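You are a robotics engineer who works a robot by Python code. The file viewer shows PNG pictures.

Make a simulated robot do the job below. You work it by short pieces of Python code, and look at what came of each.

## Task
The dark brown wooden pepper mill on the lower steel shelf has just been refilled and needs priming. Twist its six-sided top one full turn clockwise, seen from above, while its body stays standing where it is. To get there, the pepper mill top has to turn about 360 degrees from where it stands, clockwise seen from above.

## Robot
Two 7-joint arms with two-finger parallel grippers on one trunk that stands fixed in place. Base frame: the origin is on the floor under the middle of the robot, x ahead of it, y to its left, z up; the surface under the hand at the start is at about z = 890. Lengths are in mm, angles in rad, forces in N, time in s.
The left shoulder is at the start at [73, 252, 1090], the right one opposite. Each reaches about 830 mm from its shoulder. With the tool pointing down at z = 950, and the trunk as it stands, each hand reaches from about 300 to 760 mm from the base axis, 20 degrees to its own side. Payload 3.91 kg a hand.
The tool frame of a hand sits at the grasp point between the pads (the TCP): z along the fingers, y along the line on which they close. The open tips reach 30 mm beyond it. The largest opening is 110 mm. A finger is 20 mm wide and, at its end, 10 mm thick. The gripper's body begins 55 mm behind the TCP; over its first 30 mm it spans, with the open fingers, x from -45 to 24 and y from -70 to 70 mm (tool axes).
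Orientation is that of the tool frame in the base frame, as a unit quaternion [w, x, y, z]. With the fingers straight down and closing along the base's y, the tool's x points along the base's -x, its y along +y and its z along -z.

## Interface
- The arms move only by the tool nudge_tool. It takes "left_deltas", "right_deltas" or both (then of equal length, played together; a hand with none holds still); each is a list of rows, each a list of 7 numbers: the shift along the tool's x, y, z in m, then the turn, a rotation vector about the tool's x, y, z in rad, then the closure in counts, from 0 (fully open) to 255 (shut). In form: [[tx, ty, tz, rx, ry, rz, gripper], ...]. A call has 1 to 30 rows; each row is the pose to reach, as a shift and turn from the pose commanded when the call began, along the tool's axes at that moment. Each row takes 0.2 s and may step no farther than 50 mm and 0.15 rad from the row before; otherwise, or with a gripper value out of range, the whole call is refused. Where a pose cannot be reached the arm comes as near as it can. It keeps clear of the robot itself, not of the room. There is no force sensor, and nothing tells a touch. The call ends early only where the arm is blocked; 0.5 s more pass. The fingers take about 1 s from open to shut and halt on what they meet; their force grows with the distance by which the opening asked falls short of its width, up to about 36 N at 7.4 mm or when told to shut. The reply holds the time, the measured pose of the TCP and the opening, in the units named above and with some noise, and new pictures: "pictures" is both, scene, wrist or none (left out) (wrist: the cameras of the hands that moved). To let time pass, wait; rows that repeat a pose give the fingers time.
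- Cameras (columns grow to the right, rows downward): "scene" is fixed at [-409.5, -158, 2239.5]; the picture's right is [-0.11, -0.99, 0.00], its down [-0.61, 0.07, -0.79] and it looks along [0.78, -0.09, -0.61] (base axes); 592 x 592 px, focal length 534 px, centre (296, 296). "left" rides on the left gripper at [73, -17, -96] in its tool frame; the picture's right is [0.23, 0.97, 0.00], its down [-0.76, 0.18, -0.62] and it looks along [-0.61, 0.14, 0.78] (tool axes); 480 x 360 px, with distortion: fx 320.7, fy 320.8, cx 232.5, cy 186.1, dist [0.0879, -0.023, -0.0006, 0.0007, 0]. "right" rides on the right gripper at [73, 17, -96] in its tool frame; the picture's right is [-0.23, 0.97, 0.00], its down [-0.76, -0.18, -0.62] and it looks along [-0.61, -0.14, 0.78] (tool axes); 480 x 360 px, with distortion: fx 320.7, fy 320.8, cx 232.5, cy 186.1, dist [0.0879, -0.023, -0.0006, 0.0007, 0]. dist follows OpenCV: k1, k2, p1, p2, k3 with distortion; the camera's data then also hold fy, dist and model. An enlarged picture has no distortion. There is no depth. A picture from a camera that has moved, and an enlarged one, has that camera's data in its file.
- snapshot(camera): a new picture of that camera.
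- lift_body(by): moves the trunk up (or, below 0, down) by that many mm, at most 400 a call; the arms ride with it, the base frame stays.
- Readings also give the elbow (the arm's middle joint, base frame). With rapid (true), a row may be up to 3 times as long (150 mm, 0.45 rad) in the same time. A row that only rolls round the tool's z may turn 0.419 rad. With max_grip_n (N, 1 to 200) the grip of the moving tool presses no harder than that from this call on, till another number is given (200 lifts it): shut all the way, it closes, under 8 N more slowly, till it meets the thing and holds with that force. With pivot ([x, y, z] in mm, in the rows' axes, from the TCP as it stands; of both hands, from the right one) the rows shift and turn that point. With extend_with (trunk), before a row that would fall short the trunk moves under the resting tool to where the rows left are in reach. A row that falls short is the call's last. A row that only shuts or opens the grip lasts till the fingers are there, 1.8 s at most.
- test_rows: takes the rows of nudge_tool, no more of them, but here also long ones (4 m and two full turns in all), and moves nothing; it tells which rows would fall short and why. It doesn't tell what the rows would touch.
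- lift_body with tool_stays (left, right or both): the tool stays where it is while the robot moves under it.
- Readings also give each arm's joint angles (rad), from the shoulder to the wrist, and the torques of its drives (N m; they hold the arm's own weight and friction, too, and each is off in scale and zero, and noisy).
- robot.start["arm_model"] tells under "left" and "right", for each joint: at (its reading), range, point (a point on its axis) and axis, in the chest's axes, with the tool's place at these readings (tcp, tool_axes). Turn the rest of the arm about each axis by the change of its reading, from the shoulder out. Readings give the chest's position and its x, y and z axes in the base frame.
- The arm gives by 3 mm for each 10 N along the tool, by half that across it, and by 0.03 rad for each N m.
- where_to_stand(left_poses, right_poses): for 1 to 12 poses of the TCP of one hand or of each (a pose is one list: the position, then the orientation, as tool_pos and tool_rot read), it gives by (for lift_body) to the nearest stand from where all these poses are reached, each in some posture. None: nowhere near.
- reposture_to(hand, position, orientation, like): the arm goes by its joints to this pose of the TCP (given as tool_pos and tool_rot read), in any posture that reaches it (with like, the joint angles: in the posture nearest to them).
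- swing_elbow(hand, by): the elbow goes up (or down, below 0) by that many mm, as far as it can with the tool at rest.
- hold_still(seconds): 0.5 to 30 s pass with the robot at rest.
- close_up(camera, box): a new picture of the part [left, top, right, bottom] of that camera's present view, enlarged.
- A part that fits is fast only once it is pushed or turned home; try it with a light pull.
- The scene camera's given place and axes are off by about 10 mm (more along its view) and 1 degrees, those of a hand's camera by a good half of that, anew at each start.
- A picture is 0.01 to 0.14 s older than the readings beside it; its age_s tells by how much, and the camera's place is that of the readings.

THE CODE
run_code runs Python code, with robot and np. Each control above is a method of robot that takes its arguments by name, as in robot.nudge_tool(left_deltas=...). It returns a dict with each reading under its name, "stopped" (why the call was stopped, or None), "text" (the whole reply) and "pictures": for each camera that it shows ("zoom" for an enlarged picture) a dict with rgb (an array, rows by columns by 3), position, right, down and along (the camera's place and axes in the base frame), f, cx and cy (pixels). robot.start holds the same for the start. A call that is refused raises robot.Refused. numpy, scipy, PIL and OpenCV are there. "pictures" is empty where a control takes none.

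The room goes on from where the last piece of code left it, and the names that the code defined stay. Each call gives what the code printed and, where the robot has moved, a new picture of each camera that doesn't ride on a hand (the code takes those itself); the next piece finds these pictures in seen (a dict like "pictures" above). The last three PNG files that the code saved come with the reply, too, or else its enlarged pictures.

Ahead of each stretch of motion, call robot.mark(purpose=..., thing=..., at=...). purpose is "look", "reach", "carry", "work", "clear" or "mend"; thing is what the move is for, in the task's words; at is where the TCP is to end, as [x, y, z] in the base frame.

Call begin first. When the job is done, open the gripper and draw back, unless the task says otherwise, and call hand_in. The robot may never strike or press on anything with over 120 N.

Request:
begin()

```text
The code runs in /workdir/runs/start0.
t: 0.0
left_tool_pos: [283.3, 252.3, 1301.9]
left_tool_rot: [-0.001, 0.0, 1.0, 0.0]
left_finger_gap: 110.4
left_joint angles: [0.431, 2.377, 1.042, 1.761, -0.492, 1.979, -2.197]
left_joint torques: [5.47, 5.61, 3.33, -5.41, 0.0, 0.01, -0.04]
left_elbow: [114.2, 463.6, 1342.1]
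right_tool_pos: [371.2, -251.8, 1322.9]
right_tool_rot: [0.0, 0.0, 1.0, 0.0]
right_finger_gap: 110.1
right_joint angles: [0.326, 2.56, 0.906, 1.457, -0.564, 1.969, -2.445]
right_joint torques: [9.62, 4.95, 4.41, -4.78, 0.07, -0.01, -0.06]
right_elbow: [150.9, -416.0, 1372.3]
trunk travel left (down, up): [-354.0, 160.0]
chest position: [54.9, -1.2, 1099.9]
chest axes: [[0.8619, 0.0, -0.507], [0.0, 1.0, 0.0], [0.507, 0.0, 0.8619]]
at 0 s; pictures: scene
```

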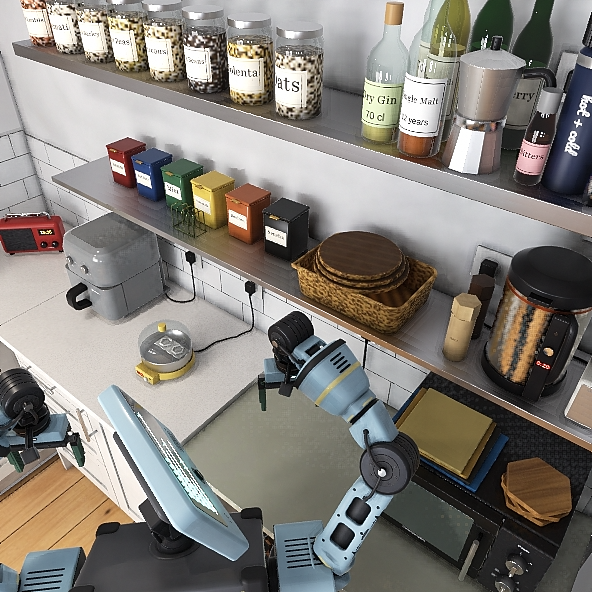

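```python
from PIL import Image
print(robot.start.keys())
print(robot.start["arm_model"])
p=robot.start['pictures']['scene']
print({k:v for k,v in p.items() if k!='rgb'})
z=robot.close_up(camera='scene',box=[420,250,540,370])
print({k:v for k,v in z['pictures']['zoom'].items() if k!='rgb'})
Image.fromarray(z['pictures']['zoom']['rgb']).save('z1.png')
z=robot.close_up(camera='scene',box=[340,180,592,432])
Image.fromarray(z['pictures']['zoom']['rgb']).save('z2.png')
s=robot.snapshot(camera='right')
Image.fromarray(s['pictures']['right']['rgb']).save('r.png')
print(s['text'])
```

```text
dict_keys(['stopped', 'text', 't', 'left_tool_pos', 'left_tool_rot', 'left_finger_gap', 'left_joint angles', 'left_joint torques', 'left_elbow', 'right_tool_pos', 'right_tool_rot', 'right_finger_gap', 'right_joint angles', 'right_joint torques', 'right_elbow', 'trunk travel left (down, up)', 'chest position', 'chest axes', 'pictures', 'arm_model'])
{'left': {'at': [0.43145, 2.37784, 1.04179, 1.76104, -0.49236, 1.97973, -2.19772], 'range': [[-1.15192, 2.96706], [-0.40143, 2.56563], [-2.56563, 2.56563], [0.03491, 2.51327], [-2.86234, 2.86234], [-2.00713, 2.00713], [-3.00197, 3.00197]], 'point': [[20.0, 182.0, 0.0], [20.0, 252.0, 0.0], [-10.1, 321.1, 65.5], [-74.2, 463.5, 240.9], [-56.2, 407.3, 325.1], [-1.4, 252.1, 453.7], [26.5, 252.0, 406.3]], 'axis': [[0.0, -1.0, 0.0], [0.9084, 0.0, 0.4181], [0.302, -0.6916, -0.6561], [0.9302, 0.3645, 0.0439], [-0.2622, 0.743, -0.6158], [0.6982, 0.5865, 0.4105], [-0.507, 0.0002, 0.8619]], 'slides': [False, False, False, False, False, False, False], 'tcp': [94.9, 252.0, 289.9], 'tool_axes': [[-0.8619, 0.0002, -0.507], [0.0003, 1.0, -0.0001], [0.507, -0.0002, -0.8619]]}, 'right': {'at': [0.32638, 2.56005, 0.90548, 1.45787, -0.56392, 1.96838, -2.44538], 'range':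 [[-1.15192, 2.96706], [-0.40143, 2.56563], [-2.56563, 2.56563], [0.03491, 2.51327], [-2.86234, 2.86234], [-2.00713, 2.00713], [-3.00197, 3.00197]], 'point': [[20.0, -182.0, 0.0], [20.0, -252.0, 0.0], [-6.8, -306.8, 79.0], [-55.8, -415.1, 281.6], [-24.7, -375.6, 371.2], [61.6, -252.1, 515.9], [89.5, -252.1, 468.5]], 'axis': [[0.0, -1.0, 0.0], [-0.9472, 0.0, -0.3207], [-0.268, -0.5494, 0.7915], [-0.8539, 0.5159, 0.069], [0.4131, 0.5912, 0.6927], [-0.5525, 0.7673, -0.3254], [0.5075, 0.0, -0.8617]], 'slides': [False, False, False, False, False, False, False], 'tcp': [158.1, -252.1, 352.2], 'tool_axes': [[-0.8617, 0.0001, -0.5075], [0.0001, 1.0, 0.0], [0.5075, 0.0, -0.8617]]}}
{'position': array([-409.5, -158. , 2239.5]), 'right': array([-0.1149, -0.9934,  0.    ]), 'down': array([-0.611 ,  0.0707, -0.7885]), 'along': array([ 0.7833, -0.0906, -0.615 ]), 'f': 533.8, 'cx': 296.0, 'cy': 296.0, 'age_s': 0.042}
{'position': array([-409.5, -158. , 2239.5]), 'right': array([-0.1149, -0.9934,  0.    ]), 'down': array([-0.611 ,  0.0707, -0.7885]), 'along': array([ 0.7833, -0.0906, -0.615 ]), 'f': 2633.7, 'cx': -611.7, 'cy': 226.9, 'age_s': 0.042}
taken
at 0 s; pictures: z1.png, z2.png, r.png
```

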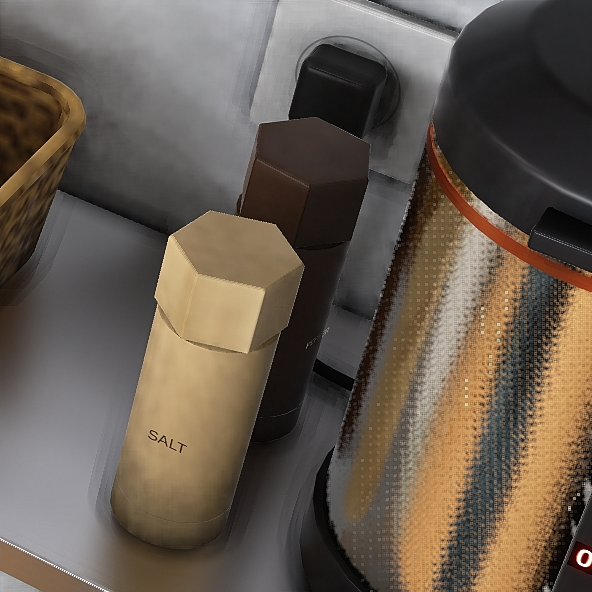

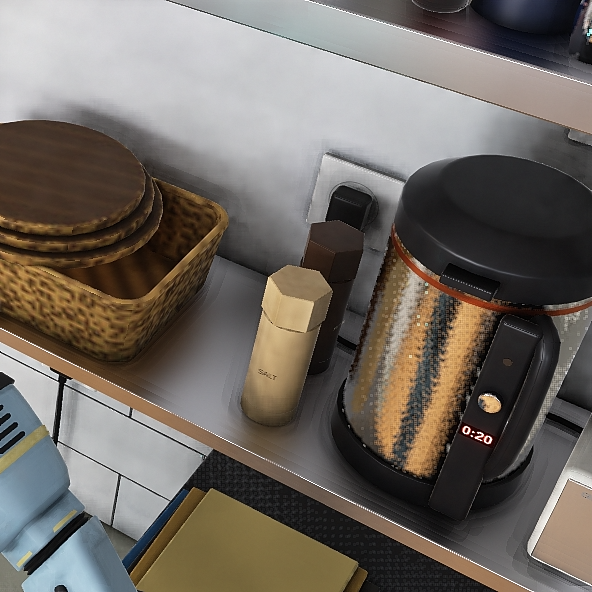

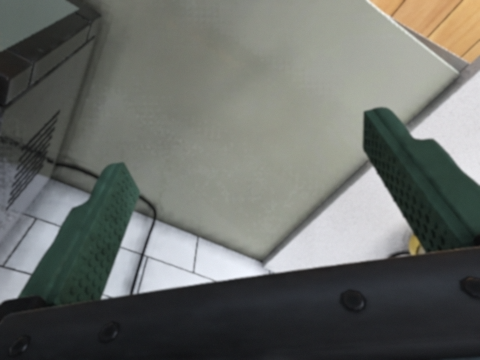

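```python
s=robot.snapshot(camera='left')
Image.fromarray(s['pictures']['left']['rgb']).resize((960,720)).save('l.png')
L0=s['pictures']['left']
s=robot.snapshot(camera='right');R0=s['pictures']['right']
print({k:v for k,v in R0.items() if k!='rgb'})
S0=robot.snapshot(camera='scene')['pictures']['scene']
Image.fromarray(S0['rgb']).resize((1184,1184),Image.LANCZOS).save('s.png')
z=robot.close_up(camera='scene',box=[296,296,592,592])
Image.fromarray(z['pictures']['zoom']['rgb']).resize((1184,1184),Image.LANCZOS).save('z2.png')
```

```text
{'position': array([ 297.4, -234. , 1418.8]), 'right': array([2.273e-01, 9.738e-01, 2.000e-04]), 'down': array([ 0.7613, -0.1778,  0.6236]), 'along': array([ 0.6073, -0.1416, -0.7817]), 'f': 320.7, 'cx': 232.5, 'cy': 186.1, 'fy': 320.8, 'dist': array([ 0.0879, -0.023 , -0.0006,  0.0007,  0.    ]), 'model': 'radial', 'age_s': 0.024}
at 0 s; pictures: l.png, s.png, z2.png
```

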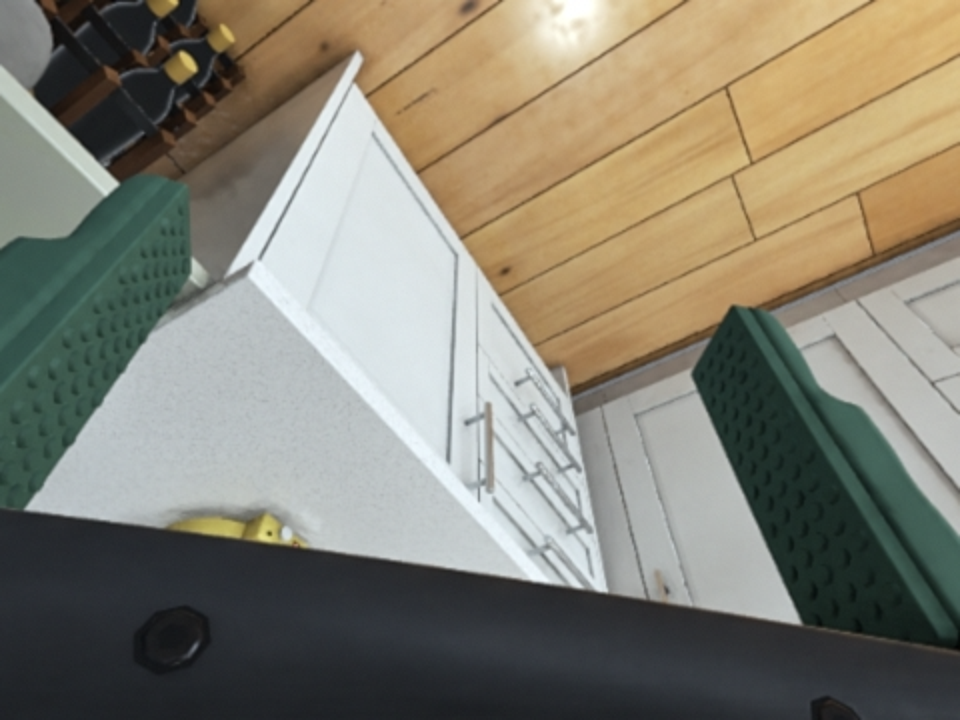

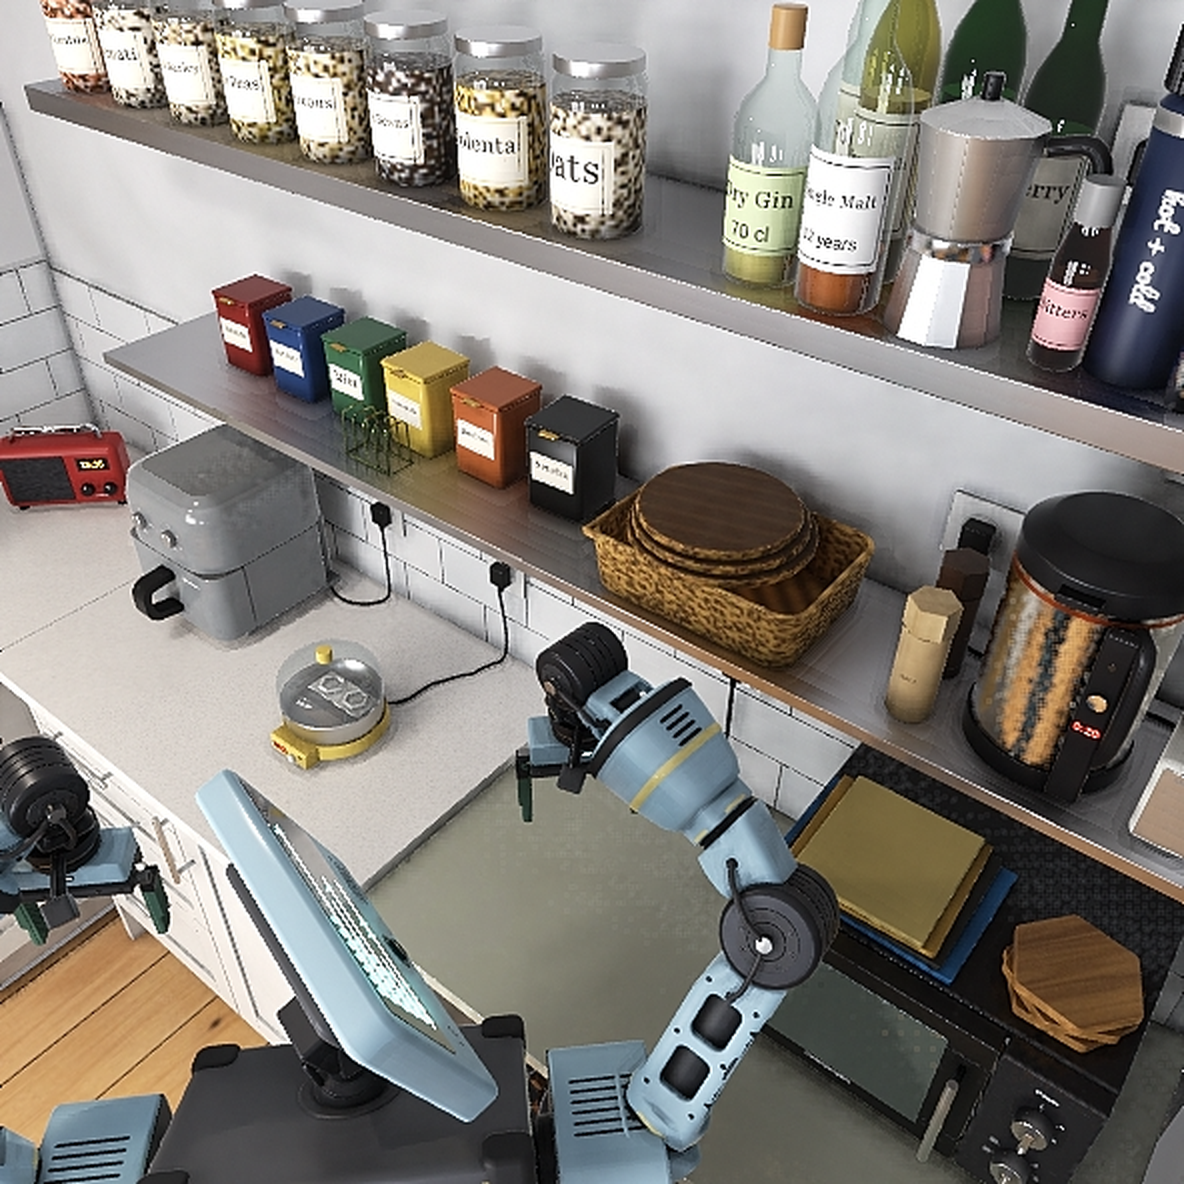

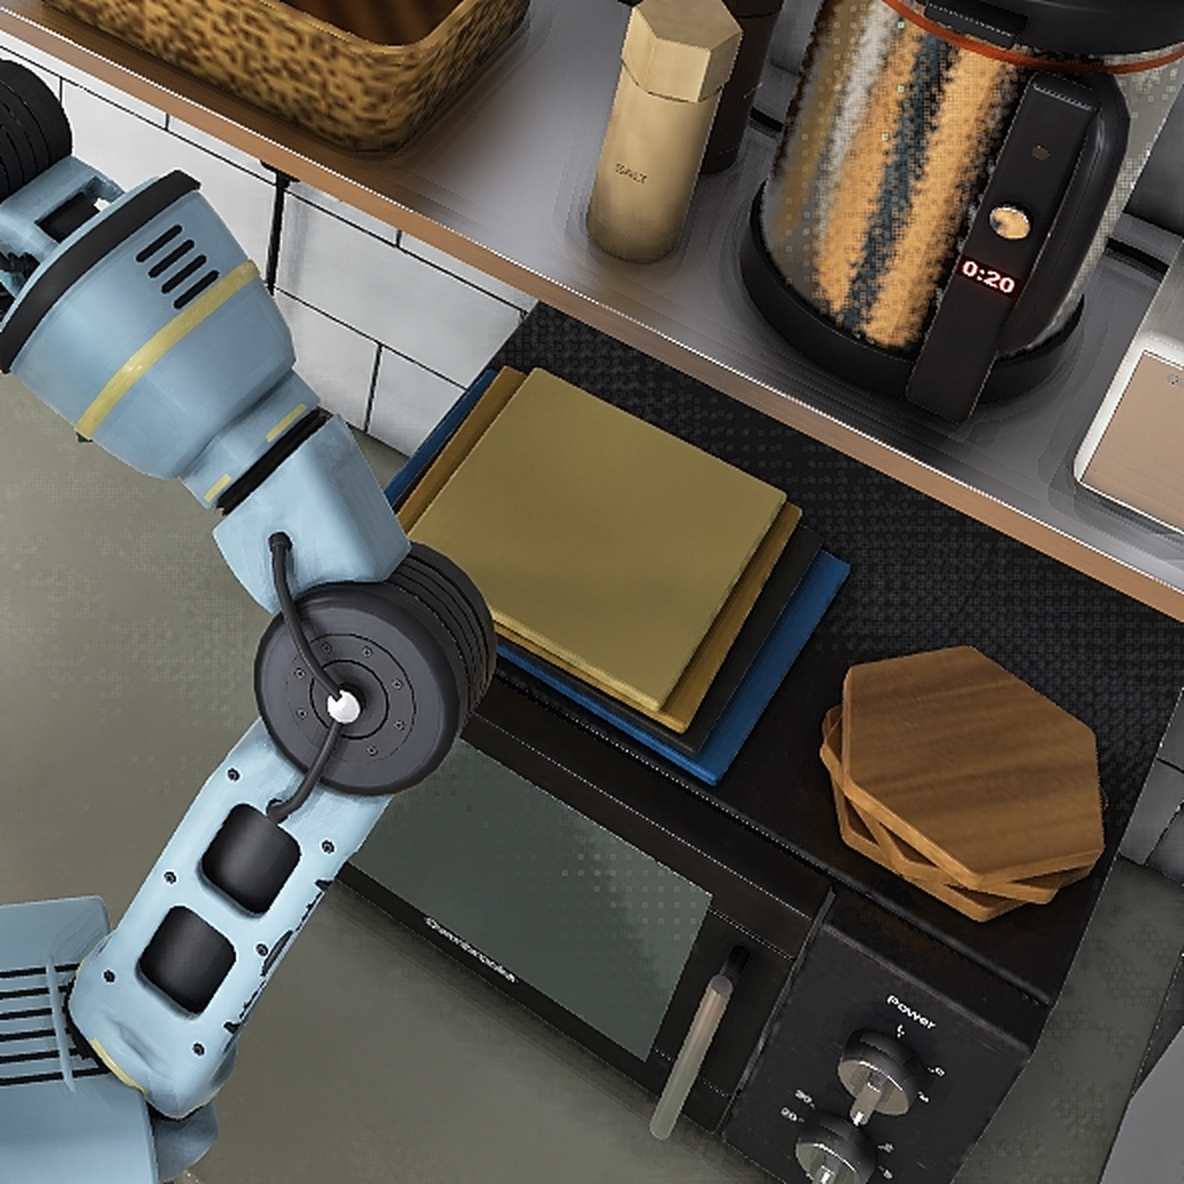

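```python
import cv2
from scipy.spatial.transform import Rotation as Rot
np.set_printoptions(precision=3,suppress=True,linewidth=150)
def ray(P,u,v):
    if 'dist' in P and P.get('dist') is not None:
        K=np.array([[P['f'],0,P['cx']],[0,P['fy'],P['cy']],[0,0,1]])
        x,y=cv2.undistortPoints(np.array([[[u,v]]],float),K,np.array(P['dist']))[0,0]
    else:
        x,y=(u-P['cx'])/P['f'],(v-P['cy'])/P['f']
    d=np.array(P['along'])+x*np.array(P['right'])+y*np.array(P['down'])
    return np.array(P['position'],float),d/np.linalg.norm(d)
def atz(P,u,v,z):
    o,d=ray(P,u,v); return o+d*(z-o[2])/d[2]
def proj(P,X):
    X=np.array(X,float)-P['position']
    x,y=X@P['right']/(X@P['along']),X@P['down']/(X@P['along'])
    if 'dist' in P and P.get('dist') is not None:
        k1,k2,p1,p2,k3=P['dist']; r2=x*x+y*y; k=1+k1*r2+k2*r2*r2+k3*r2**3
        x,y=x*k+2*p1*x*y+p2*(r2+2*x*x),y*k+p1*(r2+2*y*y)+2*p2*x*y
        return np.array([P['cx']+P['f']*x,P['cy']+P['fy']*y])
    return np.array([P['cx']+P['f']*x,P['cy']+P['f']*y])
def tri(*rs):
    A=np.zeros((3,3));b=np.zeros(3)
    for o,d in rs:
        M=np.eye(3)-np.outer(d,d);A+=M;b+=M@o
    X=np.linalg.solve(A,b)
    return X,[np.linalg.norm(np.cross(X-o,d)) for o,d in rs]
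# shelf front edge
for z in (1300,):
    a=atz(S0,105/2,357/2,z);b=atz(S0,592,875/2,z);print(a,b,np.degrees(np.arctan2(*(a-b)[[1,0]])))
a=atz(S0,27/2,87/2,1700);b=atz(S0,592,437/2,1700);print(a,b,np.degrees(np.arctan2(*(a-b)[[1,0]])))
a=atz(R0,52,178,890);b=atz(R0,265,261,890);print('wall from right',a,b,np.degrees(np.arctan2(*(b-a)[[1,0]])))
a=atz(S0,392/2,592/2,890);b=atz(S0,530/2,668/2,890);print('wall from scene',a,b,np.degrees(np.arctan2(*(a-b)[[1,0]])))
print('counter corner',tri(ray(L0,128,131),ray(S0,356/2,892/2)))
print(atz(L0,128,131,890),atz(R0,460,70,890),atz(R0,265,261,890))
```

```text
[1655.375  580.494 1300.   ] [ 226.271 -867.986 1300.   ] 45.38579458463041
[2116.402  737.423 1700.   ] [ 461.742 -860.473 1700.   ] 44.000160623469775
wall from right [ 604.998 -680.35   890.   ] [ 967.51  -304.401  890.   ] 46.04248950359055
wall from scene [1356.535   51.556  890.   ] [1091.504 -214.053  890.   ] 45.062369669427504
counter corner (array([592.88 ,  94.9  , 858.534]), [np.float64(40.69798816117687), np.float64(40.6979881611767)])
[527.383 118.365 890.   ] [561.467  73.951 890.   ] [ 967.51  -304.401  890.   ]
at 0 s; pictures: none, as the robot has not moved
```

```python
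th=np.radians(45.3)
T=np.array([np.cos(th),np.sin(th),0]); N=np.array([np.sin(th),-np.cos(th),0]); Z=np.array([0,0,1.])
def atn(P,u,v,n):
    o,d=ray(P,u,v); return o+d*(n-o@N)/(d@N)
def ntz(X): return np.array([X@N,X@T,X[2]])
Z1=robot.close_up(camera='scene',box=[420,250,540,370])['pictures']['zoom']
for w in (890,910,930):
    a=atn(Z1,60,190,w);b=atn(Z1,165,235,w); zs=a[2]
    print('wall',w,'shelf back',ntz(a),ntz(b))
    print(' front',ntz(atz(Z1,0,540,zs)),ntz(atz(Z1,105,590,zs)))
    sb=atz(Z1,168,508,zs);print(' salt base',sb,ntz(sb), 'dia',np.linalg.norm(atz(Z1,110,500,zs)-atz(Z1,228,520,zs)))
    st=atn(Z1,236,250,sb@N);print(' salt top',st,ntz(st))
    pt=atz(Z1,313,152,st[2]);print(' pepper top',pt,ntz(pt))
    print(' upper shelf back',ntz(atn(S0,660/2,175/2,w)))
    zu=atn(S0,660/2,175/2,w)[2]
    print(' upper shelf front',ntz(atz(S0,592,437/2,zu)))
```

```text
wall 890 shelf back [ 890.     -3.29 1415.97] [ 890.     -61.955 1414.765]
 front [ 640.734  -99.767 1415.97 ] [ 641.298 -149.884 1415.97 ]
 salt base [ 396.259 -602.238 1415.97 ] [ 705.272 -149.344 1415.97 ] dia 51.35894195147551
 salt top [ 395.417 -603.089 1563.901] [ 705.272 -150.541 1563.901]
 pepper top [ 457.362 -661.238 1563.901] [ 790.204 -148.302 1563.901]
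 upper shelf back [ 890.     336.615 1852.526]
 upper shelf front [ 618.681 -318.928 1852.526]
wall 910 shelf back [ 910.       4.132 1400.576] [ 910.     -55.629 1399.348]
 front [ 656.075  -94.149 1400.576] [ 656.649 -145.202 1400.576]
 salt base [ 411.321 -610.542 1400.576] [ 721.819 -144.652 1400.576] dia 52.31897957838217
 salt top [ 410.463 -611.409 1551.272] [ 721.819 -145.871 1551.272]
 pepper top [ 473.565 -670.645 1551.272] [ 808.338 -143.591 1551.272]
 upper shelf back [ 910.     350.391 1845.293]
 upper shelf front [ 633.61  -317.406 1845.293]
wall 930 shelf back [ 930.      11.554 1385.182] [ 930.     -49.304 1383.932]
 front [ 671.415  -88.53  1385.182] [ 672.    -140.52  1385.182]
 salt base [ 426.383 -618.846 1385.182] [ 738.366 -139.96  1385.182] dia 53.27901720528884
 salt top [ 425.509 -619.729 1538.644] [ 738.366 -141.202 1538.644]
 pepper top [ 489.769 -680.052 1538.644] [ 826.473 -138.879 1538.644]
 upper shelf back [ 930.     364.167 1838.059]
 upper shelf front [ 648.538 -315.885 1838.059]
at 0 s; pictures: 009_zoom.png
```

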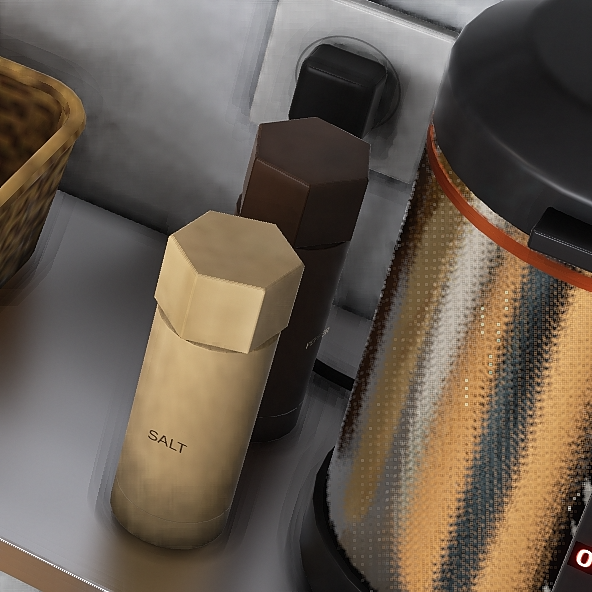

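```python
def Rtool(az,tilt,flip=False):
    az=np.radians(az);tilt=np.radians(tilt)
    z=np.array([np.cos(az)*np.cos(tilt),np.sin(az)*np.cos(tilt),-np.sin(tilt)])
    x=np.array([np.cos(az)*np.sin(tilt),np.sin(az)*np.sin(tilt),np.cos(tilt)])
    if flip:x=-x
    return np.column_stack([x,np.cross(z,x),z])
def quat(R):
    q=Rot.from_matrix(R).as_quat();return [float(q[3]),float(q[0]),float(q[1]),float(q[2])]
def Rq(q): return Rot.from_quat([q[1],q[2],q[3],q[0]]).as_matrix()
PEP=np.array([473,-670,1551.])
r=robot.where_to_stand(left_poses=[list(map(float,PEP-[0,0,80]))+quat(Rtool(-65,0))]);print(r)
for tilt in (20,30,40,45,50,55,60,70,90):
    out=[]
    for az in (15,-15,-45,-75,-105):
        R=Rtool(az,tilt);p=PEP-[0,0,10]-15*R[:,2]
        r=robot.where_to_stand(right_poses=[list(map(float,p))+quat(R)])
        out.append(r.get('by',r['text']))
    print(tilt,out)
```

```text
{'stopped': None, 'text': 'by: None', 'by': None, 'pictures': {}}
20 [None, 100.0, 100.0, 100.0, None]
30 [None, None, None, None, None]
40 [None, None, None, None, None]
45 [None, None, None, None, None]
50 [None, None, None, None, None]
55 [None, None, None, None, None]
60 [None, None, None, None, None]
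70 [None, None, None, None, None]
90 [None, None, None, None, None]
at 0 s; pictures: scene
```

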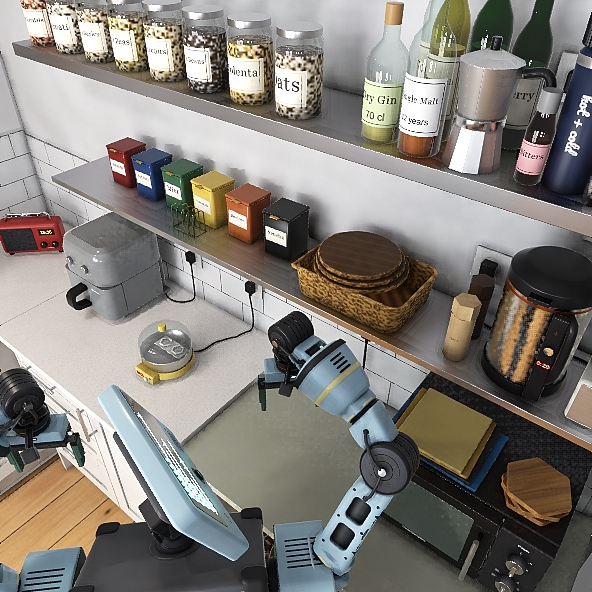

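```python
import time
t0=time.time()
for tilt in (0,10,15,20,25):
    out=[]
    for az in (-30,-45,-60,-75,-90,-100,-110,-120,-130):
        R=Rtool(az,tilt);p=PEP-[0,0,17]-10*R[:,2]
        r=robot.where_to_stand(right_poses=[list(map(float,p))+quat(R)])
        out.append(r.get('by',r['text']))
    print(tilt,out)
print(time.time()-t0)
# counter side edge from both wrist cams
for z in (870,890,910,930):
    print(z,ntz(atz(L0,128,131,z)),ntz(atz(L0,80,162,z)),'|',ntz(atz(R0,478,77,z)),ntz(atz(R0,268,266,z)),'| scene',ntz(atz(S0,365/2,882/2,z)),ntz(atz(S0,512/2,762/2,z)))
    print('   front edge',ntz(atz(L0,270,290,z)),ntz(atz(S0,20/2,695/2,z)),ntz(atz(S0,200/2,832/2,z)))
```

```text
0 [100.0, 100.0, 100.0, 100.0, 100.0, None, None, None, None]
10 [100.0, 100.0, 100.0, 100.0, 100.0, None, None, None, None]
15 [100.0, 100.0, 100.0, 100.0, None, None, None, None, None]
20 [100.0, 100.0, 100.0, 100.0, None, None, None, None, None]
25 [100.0, 100.0, 100.0, None, None, None, None, None, None]
6.518919467926025
870 [303.635 460.57  870.   ] [430.404 462.547 870.   ] | [338.772 498.05  870.   ] [934.725 499.116 870.   ] | scene [411.028 509.366 870.   ] [739.493 496.751 870.   ]
   front edge [ 318.586 1042.281  870.   ] [ 301.97  1326.858  870.   ] [312.9   792.731 870.   ]
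890 [291.607 455.092 890.   ] [413.574 456.995 890.   ] | [340.128 481.462 890.   ] [914.363 482.488 890.   ] | scene [402.398 496.081 890.   ] [726.066 483.65  890.   ]
   front edge [ 305.992 1014.773  890.   ] [ 294.932 1301.634  890.   ] [305.703 775.307 890.   ]
910 [279.578 449.615 910.   ] [396.745 451.443 910.   ] | [341.485 464.873 910.   ] [894.001 465.861 910.   ] | scene [393.767 482.796 910.   ] [712.639 470.549 910.   ]
   front edge [293.397 987.265 910.   ] [ 287.895 1276.41   910.   ] [298.506 757.883 910.   ]
930 [267.55  444.138 930.   ] [379.916 445.89  930.   ] | [342.841 448.285 930.   ] [873.639 449.234 930.   ] | scene [385.137 469.51  930.   ] [699.212 457.447 930.   ]
   front edge [280.803 959.758 930.   ] [ 280.857 1251.186  930.   ] [291.308 740.46  930.   ]
at 0 s; pictures: scene
```

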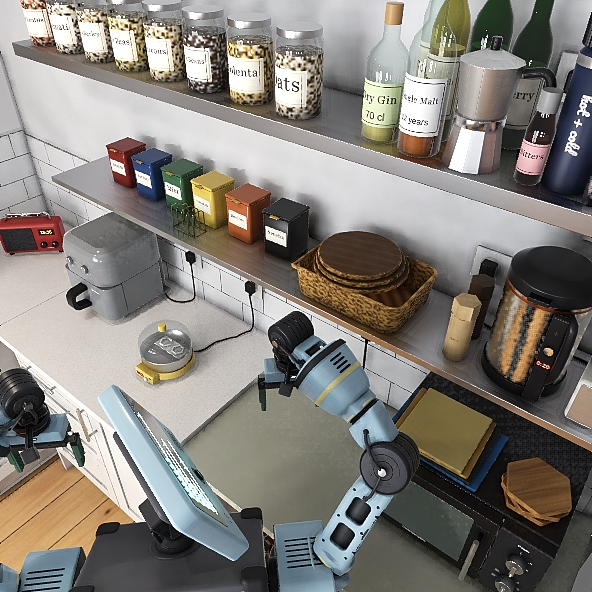

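```python
Z2=robot.close_up(camera='scene',box=[460,230,592,420])['pictures']['zoom']
print(Z2['rgb'].shape)
Image.fromarray(Z2['rgb']).resize((Z2['rgb'].shape[1]*2,Z2['rgb'].shape[0]*2),Image.LANCZOS).save('a.png')
Z3=robot.close_up(camera='scene',box=[280,200,480,400])['pictures']['zoom']
Image.fromarray(Z3['rgb']).resize((1184,1184),Image.LANCZOS).save('b.png')
Z4=robot.close_up(camera='scene',box=[425,265,523,363])['pictures']['zoom']
im=(255*(Z4['rgb']/255.)**0.6).astype(np.uint8)
Image.fromarray(im).resize((1184,1184),Image.LANCZOS).save('c.png')
```

```text
(592, 592, 3)
at 0 s; pictures: a.png, b.png, c.png
```

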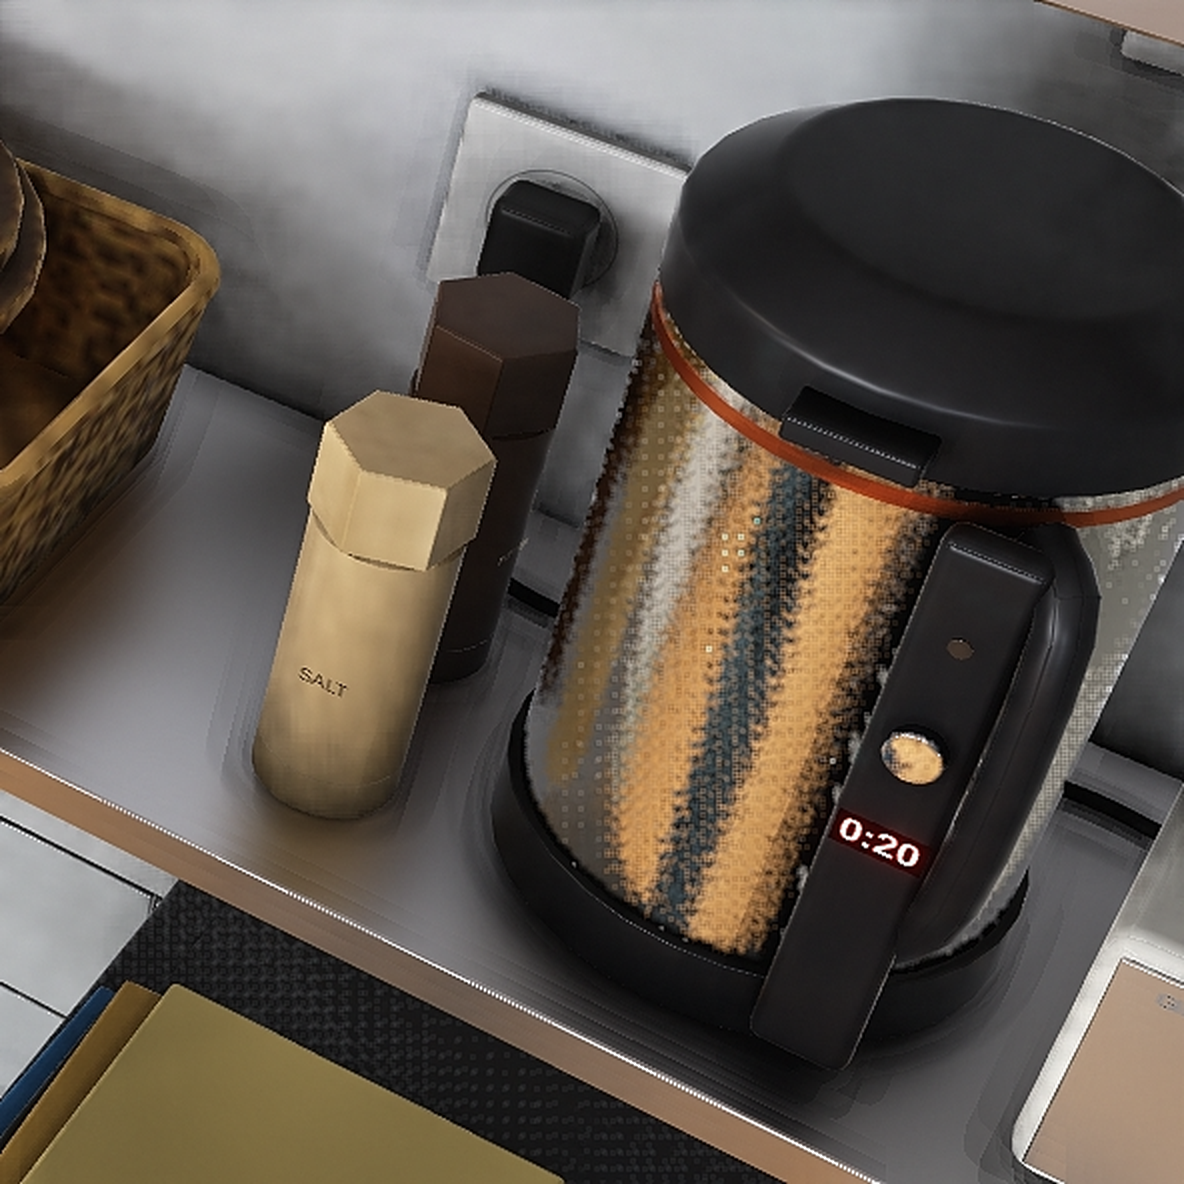

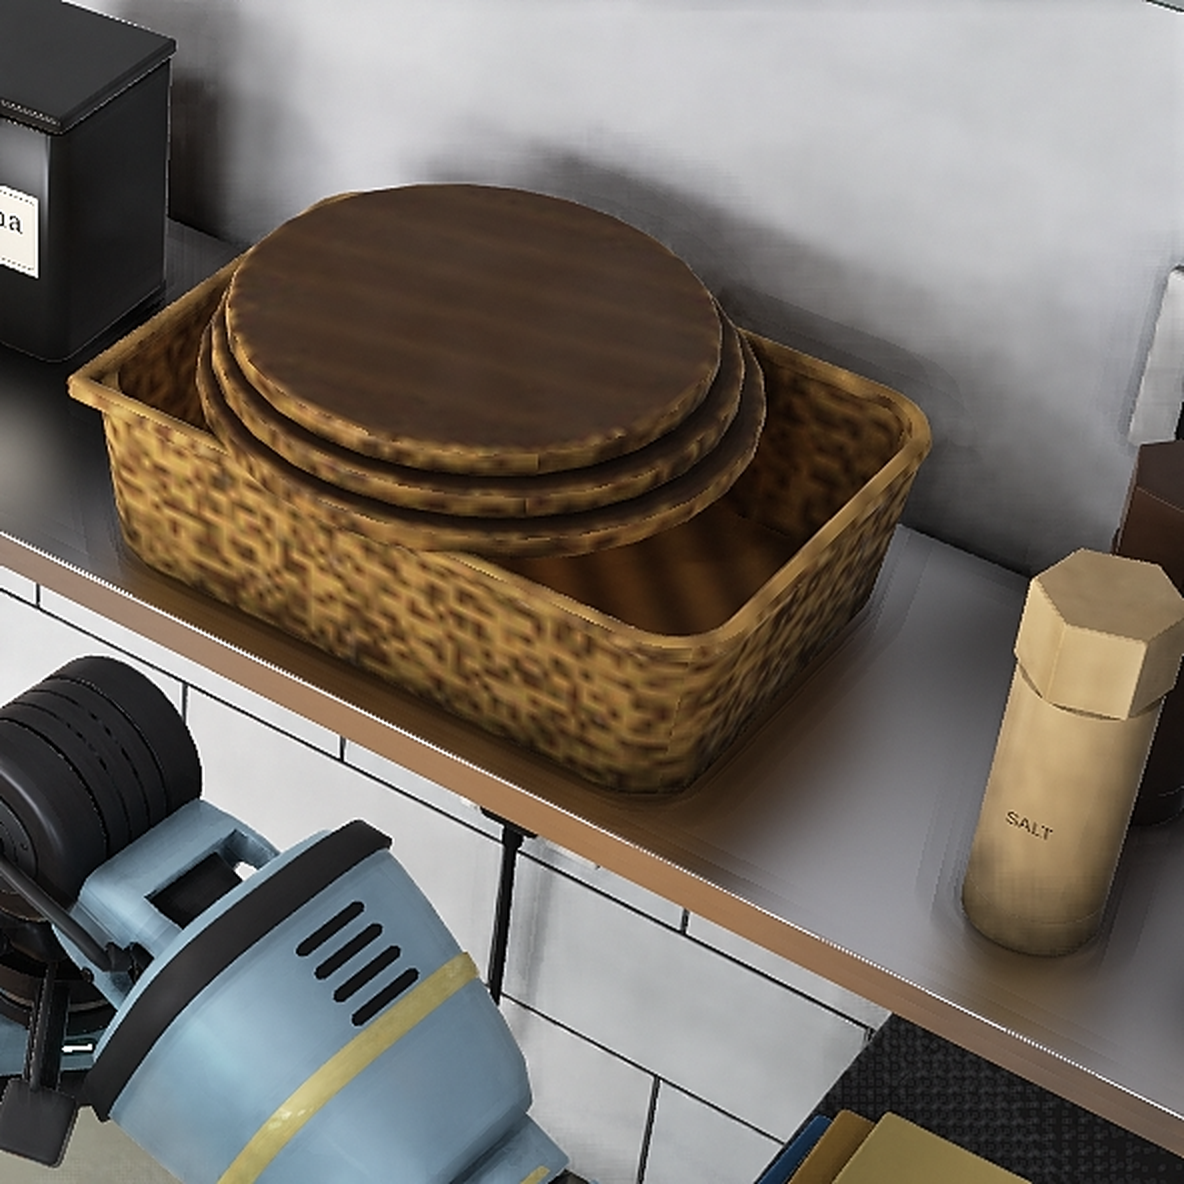

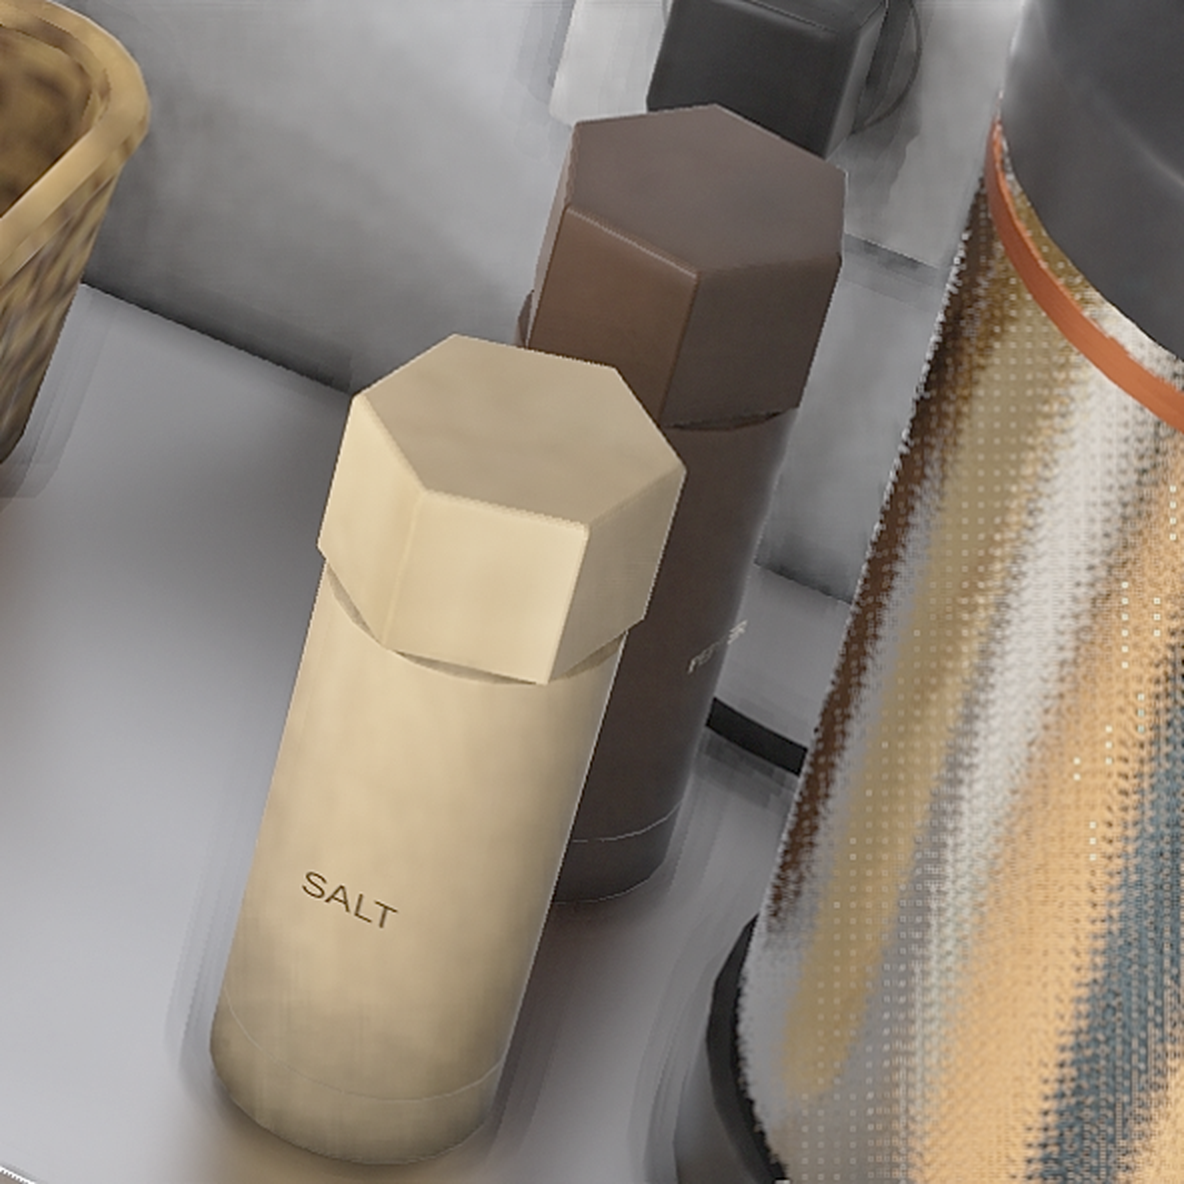

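```python
from scipy.optimize import least_squares
ZS=1405.
def h(u): return (np.array(u,float)+0.5)/2-0.5
salt_top=[(354,398),(455,335),(616,368),(686,466),(588,527),(424,491)]
pep_top=[(575,124),(714,104),(847,172),(840,255),(697,274),(566,206)]
def hexfit(P,pts,z):
    X=np.array([atz(P,*h(p),z) for p in pts]);c=X.mean(0);d=X-c
    a=np.degrees(np.arctan2(d[:,1],d[:,0]))
    return c,np.linalg.norm(d,axis=1),a
def circfit(P,pts,z):
    X=np.array([atz(P,*h(p),z) for p in pts])[:,:2]
    r=least_squares(lambda q:np.linalg.norm(X-q[:2],axis=1)-q[2],[*X.mean(0),30])
    return np.array([*r.x[:2],z]),r.x[2],r.fun
c,r,e=circfit(Z4,[(212,1055),(230,1100),(290,1145),(380,1165),(450,1150),(490,1115)],ZS);print('salt base',c,ntz(c),r,e)
c,r,e=circfit(Z4,[(555,903),(600,900),(640,885),(665,860)],ZS);print('pep base',c,ntz(c),r,e)
for z in (1545,1550,1555,1560):
    print(z,[ (ntz(a),b,c) for a,b,c in [hexfit(Z4,salt_top,z)]]);print('   ',[ (ntz(a),b,c) for a,b,c in [hexfit(Z4,pep_top,z)]])
c,r,e=circfit(Z2,[(492,830),(510,890),(560,945),(640,995),(740,1028),(900,1035),(980,1005),(1020,950)],ZS);print('kettle base',ntz(c),r,e)
for z in (1580,1600,1620):
    c,r,e=circfit(Z2,[(654,300),(670,365),(720,420),(800,470),(900,505),(1000,522),(1100,525),(1180,505)],z);print('kettle ring',ntz(c),r,e)
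print('basket bottom',[ntz(atz(Z3,*h(p),ZS)) for p in [(135,560),(600,790),(690,790),(865,610)]])
for z in (1480,1495,1510):
    print('basket rim',[ntz(atz(Z3,*h(p),z)) for p in [(70,380),(650,650),(730,640),(930,435),(890,385)]])
for z in (1520,1540):
    c,r,e=circfit(Z3,[(228,310),(300,215),(450,183),(620,225),(720,335),(650,425),(520,455),(330,415)],z);print('boards',ntz(c),r)
print('plug',[ntz(atn(Z2,*h(p),n)) for p,n in [((515,182),895),((600,207),895),((495,208),870),((585,235),870)]])
print('shelf front',ntz(atz(Z2,*h((0,750)),ZS)),ntz(atz(Z2,*h((830,1183)),ZS)))
```

```text
salt base [ 405.988 -607.74  1405.   ] [ 716.057 -146.411 1405.   ] 25.488748100938054 [-0.27   0.233  0.213 -0.128 -0.347  0.298]
pep base [ 470.965 -666.722 1405.   ] [ 803.731 -142.632 1405.   ] 26.63706651229006 [-0.004  0.011 -0.01   0.003]
1545 [(array([ 730.739, -143.65 , 1545.   ]), array([28.137, 27.34 , 27.503, 27.847, 26.973, 26.687]), array([  64.866,    3.182,  -57.192, -117.61 , -176.355,  122.468]))]
    [(array([ 818.284, -140.797, 1545.   ]), array([27.346, 27.778, 27.564, 27.333, 27.294, 27.418]), array([  36.315,  -24.972,  -86.064, -144.209,  154.631,   94.759]))]
1550 [(array([ 724.182, -145.498, 1550.   ]), array([27.935, 27.143, 27.305, 27.646, 26.779, 26.495]), array([  64.866,    3.182,  -57.192, -117.61 , -176.355,  122.468]))]
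    [(array([ 811.098, -142.666, 1550.   ]), array([27.149, 27.578, 27.366, 27.136, 27.098, 27.22 ]), array([  36.315,  -24.972,  -86.064, -144.209,  154.631,   94.759]))]
1555 [(array([ 717.626, -147.346, 1555.   ]), array([27.732, 26.947, 27.107, 27.446, 26.585, 26.303]), array([  64.866,    3.182,  -57.192, -117.61 , -176.355,  122.468]))]
    [(array([ 803.911, -144.535, 1555.   ]), array([26.952, 27.378, 27.168, 26.939, 26.901, 27.023]), array([  36.315,  -24.972,  -86.064, -144.209,  154.631,   94.759]))]
1560 [(array([ 711.07 , -149.194, 1560.   ]), array([27.53 , 26.75 , 26.909, 27.245, 26.391, 26.111]), array([  64.866,    3.182,  -57.192, -117.61 , -176.355,  122.468]))]
    [(array([ 796.724, -146.403, 1560.   ]), array([26.755, 27.178, 26.969, 26.742, 26.705, 26.826]), array([  36.315,  -24.972,  -86.064, -144.209,  154.631,   94.759]))]
kettle base [ 770.336 -279.731 1405.   ] 89.3170991450734 [-2.079  1.429  1.63   0.474 -1.487 -1.059  0.5    0.591]
kettle ring [ 836.206 -273.623 1580.   ] 90.49140978266387 [-1.023  0.498  0.991  0.868 -0.695 -1.693  0.122  0.931]
kettle ring [ 805.391 -277.466 1600.   ] 87.74716688499596 [-0.992  0.483  0.961  0.842 -0.674 -1.642  0.118  0.903]
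kettle ring [ 774.575 -281.309 1620.   ] 85.00292397357111 [-0.961  0.468  0.931  0.816 -0.653 -1.591  0.115  0.875]
basket bottom [array([ 677.486,  250.272, 1405.   ]), array([ 673.262,   15.994, 1405.   ]), array([ 695.144,  -11.911, 1405.   ]), array([ 840.395,  -13.319, 1405.   ])]
basket rim [array([ 682.036,  289.183, 1480.   ]), array([ 676.588,    4.627, 1480.   ]), array([ 700.554,  -16.245, 1480.   ]), array([ 869.982,  -15.351, 1480.   ]), array([ 892.792,   14.392, 1480.   ])]
basket rim [array([ 665.012,  275.565, 1495.   ]), array([ 659.672,   -3.371, 1495.   ]), array([ 683.164,  -23.831, 1495.   ]), array([ 849.247,  -22.955, 1495.   ]), array([ 871.606,    6.201, 1495.   ])]
basket rim [array([ 647.988,  261.947, 1510.   ]), array([ 642.756,  -11.369, 1510.   ]), array([ 665.775,  -31.417, 1510.   ]), array([ 828.511,  -30.559, 1510.   ]), array([ 850.42,   -1.99, 1510.  ])]
boards [ 778.387  152.968 1520.   ] 100.52779906372784
boards [ 751.748  137.588 1540.   ] 97.73341965956979
plug [array([ 895.   , -110.847, 1548.394]), array([ 895.   , -142.735, 1550.672]), array([ 870.   , -112.985, 1551.131]), array([ 870.   , -146.336, 1553.489])]
shelf front [ 652.805  -50.025 1405.   ] [ 640.824 -352.116 1405.   ]
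at 0 s; pictures: none, as the robot has not moved
```

```python
def wts(p,R): return robot.where_to_stand(right_poses=[list(map(float,p))+quat(R)])['by']
def W(n,t,z): return n*N+t*T+z*Z
PEP=W(804,-143.5,1555);SALT=W(717,-147,1555)
for el in (30,60,85):
    out=[]
    for d in range(760,1040,20):
        R=Rtool(-44,-el);p=np.array([73,-252,1090])+d*R[:,2]
        out.append((d,wts(p,R)))
    print(el,out)
Z5=robot.close_up(camera='scene',box=[0,360,110,480])['pictures']['zoom']
Image.fromarray(Z5['rgb']).save('a.png')
Z6=robot.close_up(camera='scene',box=[245,300,355,420])['pictures']['zoom']
Image.fromarray(Z6['rgb']).save('b.png')
Z7=robot.close_up(camera='right',box=[0,0,240,240])['pictures']['zoom']
Image.fromarray(Z7['rgb']).save('c.png')
```

```text
30 [(760, 100.0), (780, 100.0), (800, 100.0), (820, 100.0), (840, None), (860, None), (880, None), (900, None), (920, None), (940, None), (960, None), (980, None), (1000, None), (1020, None)]
60 [(760, 100.0), (780, 100.0), (800, 100.0), (820, 100.0), (840, 100.0), (860, 100.0), (880, None), (900, None), (920, None), (940, None), (960, None), (980, None), (1000, None), (1020, None)]
85 [(760, 100.0), (780, 100.0), (800, 100.0), (820, 100.0), (840, 100.0), (860, 100.0), (880, 100.0), (900, 100.0), (920, None), (940, None), (960, None), (980, None), (1000, None), (1020, None)]
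at 0 s; pictures: scene, a.png, b.png, c.png
```

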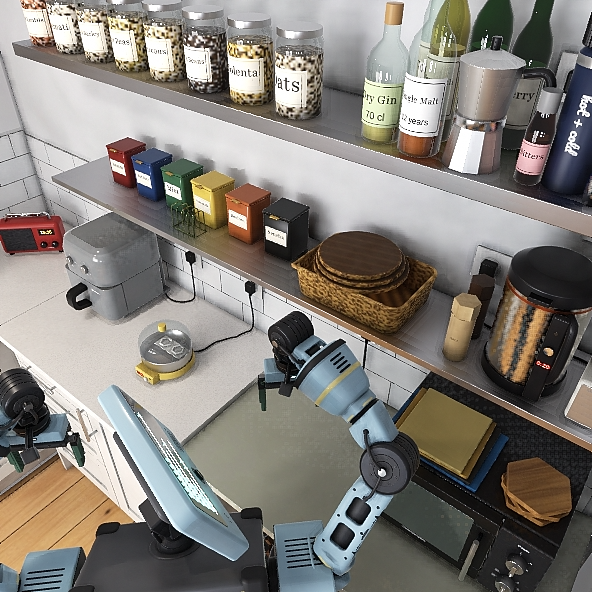

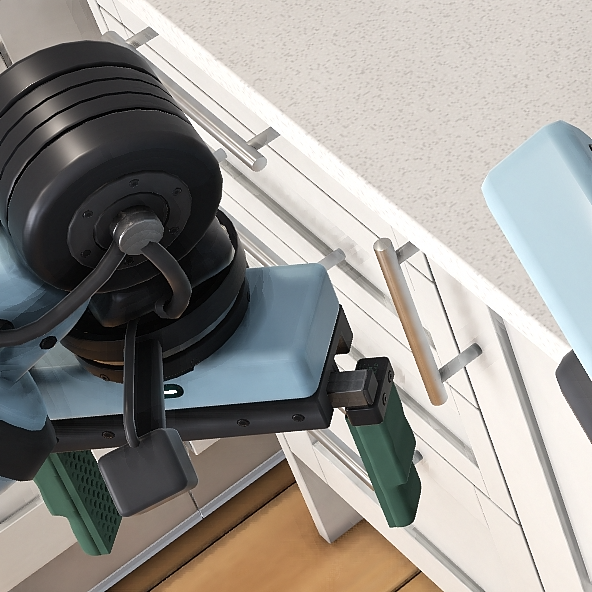

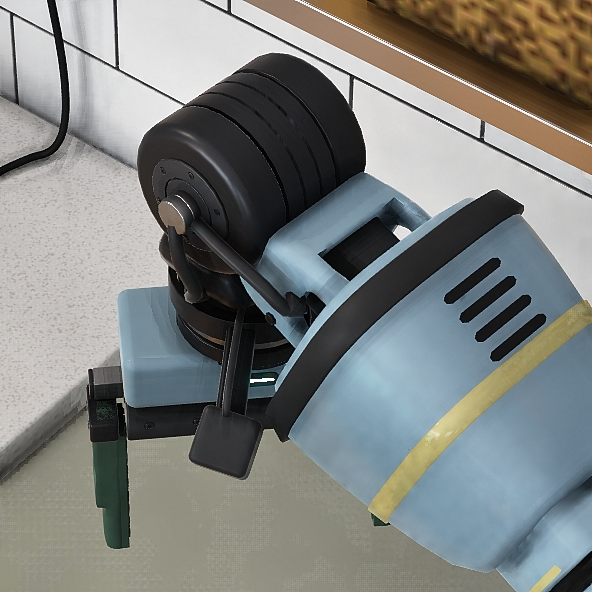

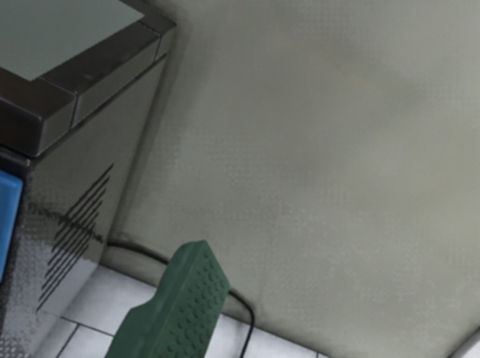

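```python
AM=robot.start['arm_model']['right']
q0=np.array(AM['at']);PT=np.array(AM['point'],float);AX=np.array(AM['axis'],float);AX/=np.linalg.norm(AX,axis=1)[:,None]
RNG=np.array(AM['range'])
def fk(q,chest,allp=False):
    Rm=np.eye(3);tm=np.zeros(3);pts=[]
    for i in range(7):
        pts.append(Rm@PT[i]+tm)
        Ri=Rot.from_rotvec(AX[i]*(q[i]-q0[i])).as_matrix()
        tm=tm+Rm@(PT[i]-Ri@PT[i]);Rm=Rm@Ri
    p=Rm@np.array(AM['tcp'])+tm;R=Rm@np.array(AM['tool_axes']).T
    c,C=chest
    if allp:return c+C@p,C@R,np.array([c+C@x for x in pts])
    return c+C@p,C@R
def chest_of(r): return np.array(r['chest position'],float),np.array(r['chest axes'],float).T
st=robot.start
p,R,pts=fk(np.array(st['right_joint angles']),chest_of(st),True);print(p,R,pts)
cur_p=np.array(st['right_tool_pos'],float);cur_R=Rq(st['right_tool_rot'])
def row(p,R,g,p0=None,R0=None):
    p0=cur_p if p0 is None else p0;R0=cur_R if R0 is None else R0
    return [*map(float,R0.T@(p-p0)/1000),*map(float,Rot.from_matrix(R0.T@R).as_rotvec()),float(g)]
for az,tilt in ((-55,10),(-90,10),(-100,5),(-110,5),(-45,35)):
    R=Rtool(az,tilt);p=PEP-[0,0,17]-12*R[:,2]
    print(az,tilt,robot.test_rows(right_deltas=[row(p,R,0)])['text'])
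```

```text
[ 369.764 -253.36  1323.474] [[-1.     0.001  0.   ]
 [ 0.001  1.     0.   ]
 [-0.     0.    -1.   ]] [[  72.138 -183.2   1089.76 ]
 [  72.138 -253.2   1089.76 ]
 [  89.123 -308.004 1171.429]
 [ 149.671 -416.306 1370.872]
 [ 221.882 -376.853 1432.386]
 [ 369.6   -253.416 1513.493]
 [ 369.611 -253.4   1458.494]]
-55 10 right hand would fall short: row 1 (row 1: joint 2, 6 at its end (1 is at the shoulder); short by 461.0 mm and 2.374 rad; another posture of the arm reaches the last pose; with extend_with the robot looks for a place from which the rows are in reach)
-90 10 right hand would fall short: row 1 (row 1: joint 2, 6 at its end (1 is at the shoulder); short by 461.0 mm and 1.955 rad; the last pose is in reach with the trunk moved by 50.0 mm; with extend_with the robot looks for a place from which the rows are in reach)
-100 5 right hand would fall short: row 1 (row 1: joint 2, 6 at its end (1 is at the shoulder); short by 461.0 mm and 1.92 rad; the last pose is in reach with the trunk moved by 50.0 mm; with extend_with the robot looks for a place from which the rows are in reach)
-110 5 right hand would fall short: row 1 (row 1: joint 2, 6 at its end (1 is at the shoulder); short by 462.0 mm and 1.815 rad; no clear posture reaches the last pose from here; with extend_with the robot looks for a place from which the rows are in reach)
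-45 35 right hand would fall short: row 1 (row 1: joint 2, 6 at its end (1 is at the shoulder); short by 463.0 mm and 2.391 rad; the last pose is in reach with the trunk moved by 100.0 mm; with extend_with the robot looks for a place from which the rows are in reach)
at 0 s; pictures: scene
```

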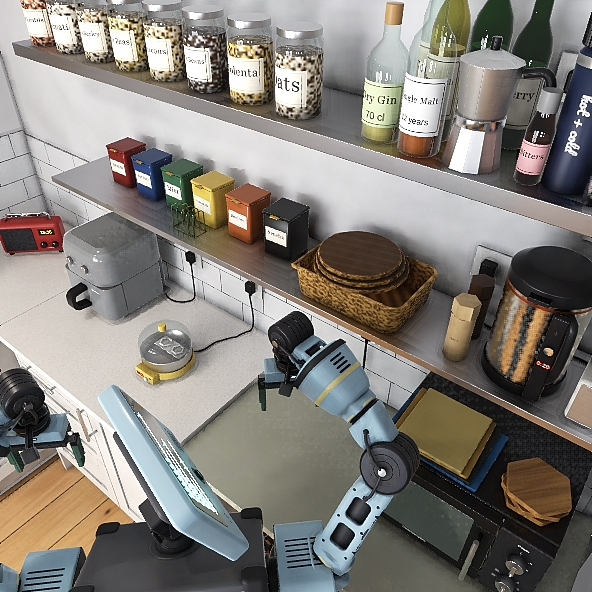

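```python
import re
def reach(p,R):
    t=robot.test_rows(right_deltas=[row(p,R,0)])['text']
    m=re.search(r'trunk moved by (-?[\d.]+)',t)
    if m:return m.group(1)
    if 'another posture' in t:return '0'
    if 'no clear posture' in t:return '-'+('lean' if 'lean' in t else '')
    return t
t0=time.time()
for tilt in (0,15,30,40,45,50,55):
    out=[]
    for az in (-30,-45,-60,-75,-90,-105,-115):
        R=Rtool(az,tilt);p=PEP-[0,0,12]-15*R[:,2]
        out.append(reach(p,R))
    print(tilt,out,round(time.time()-t0))
```

```text
0 ['0', '0', '0', '0', '0', '100.0', '-'] 2
15 ['0', '0', '0', '100.0', '100.0', '-', '-'] 4
30 ['150.0', '150.0', '100.0', '100.0', '-', '-', '-'] 6
40 ['150.0', '150.0', '150.0', '-', '-', '-', '-'] 8
45 ['-', '150.0', '-', '-', '-', '-', '-'] 11
50 ['-', '-', '-', '-', '-', '-', '-'] 13
55 ['-', '-', '-', '-', '-', '-', '-'] 15
at 0 s; pictures: scene
```

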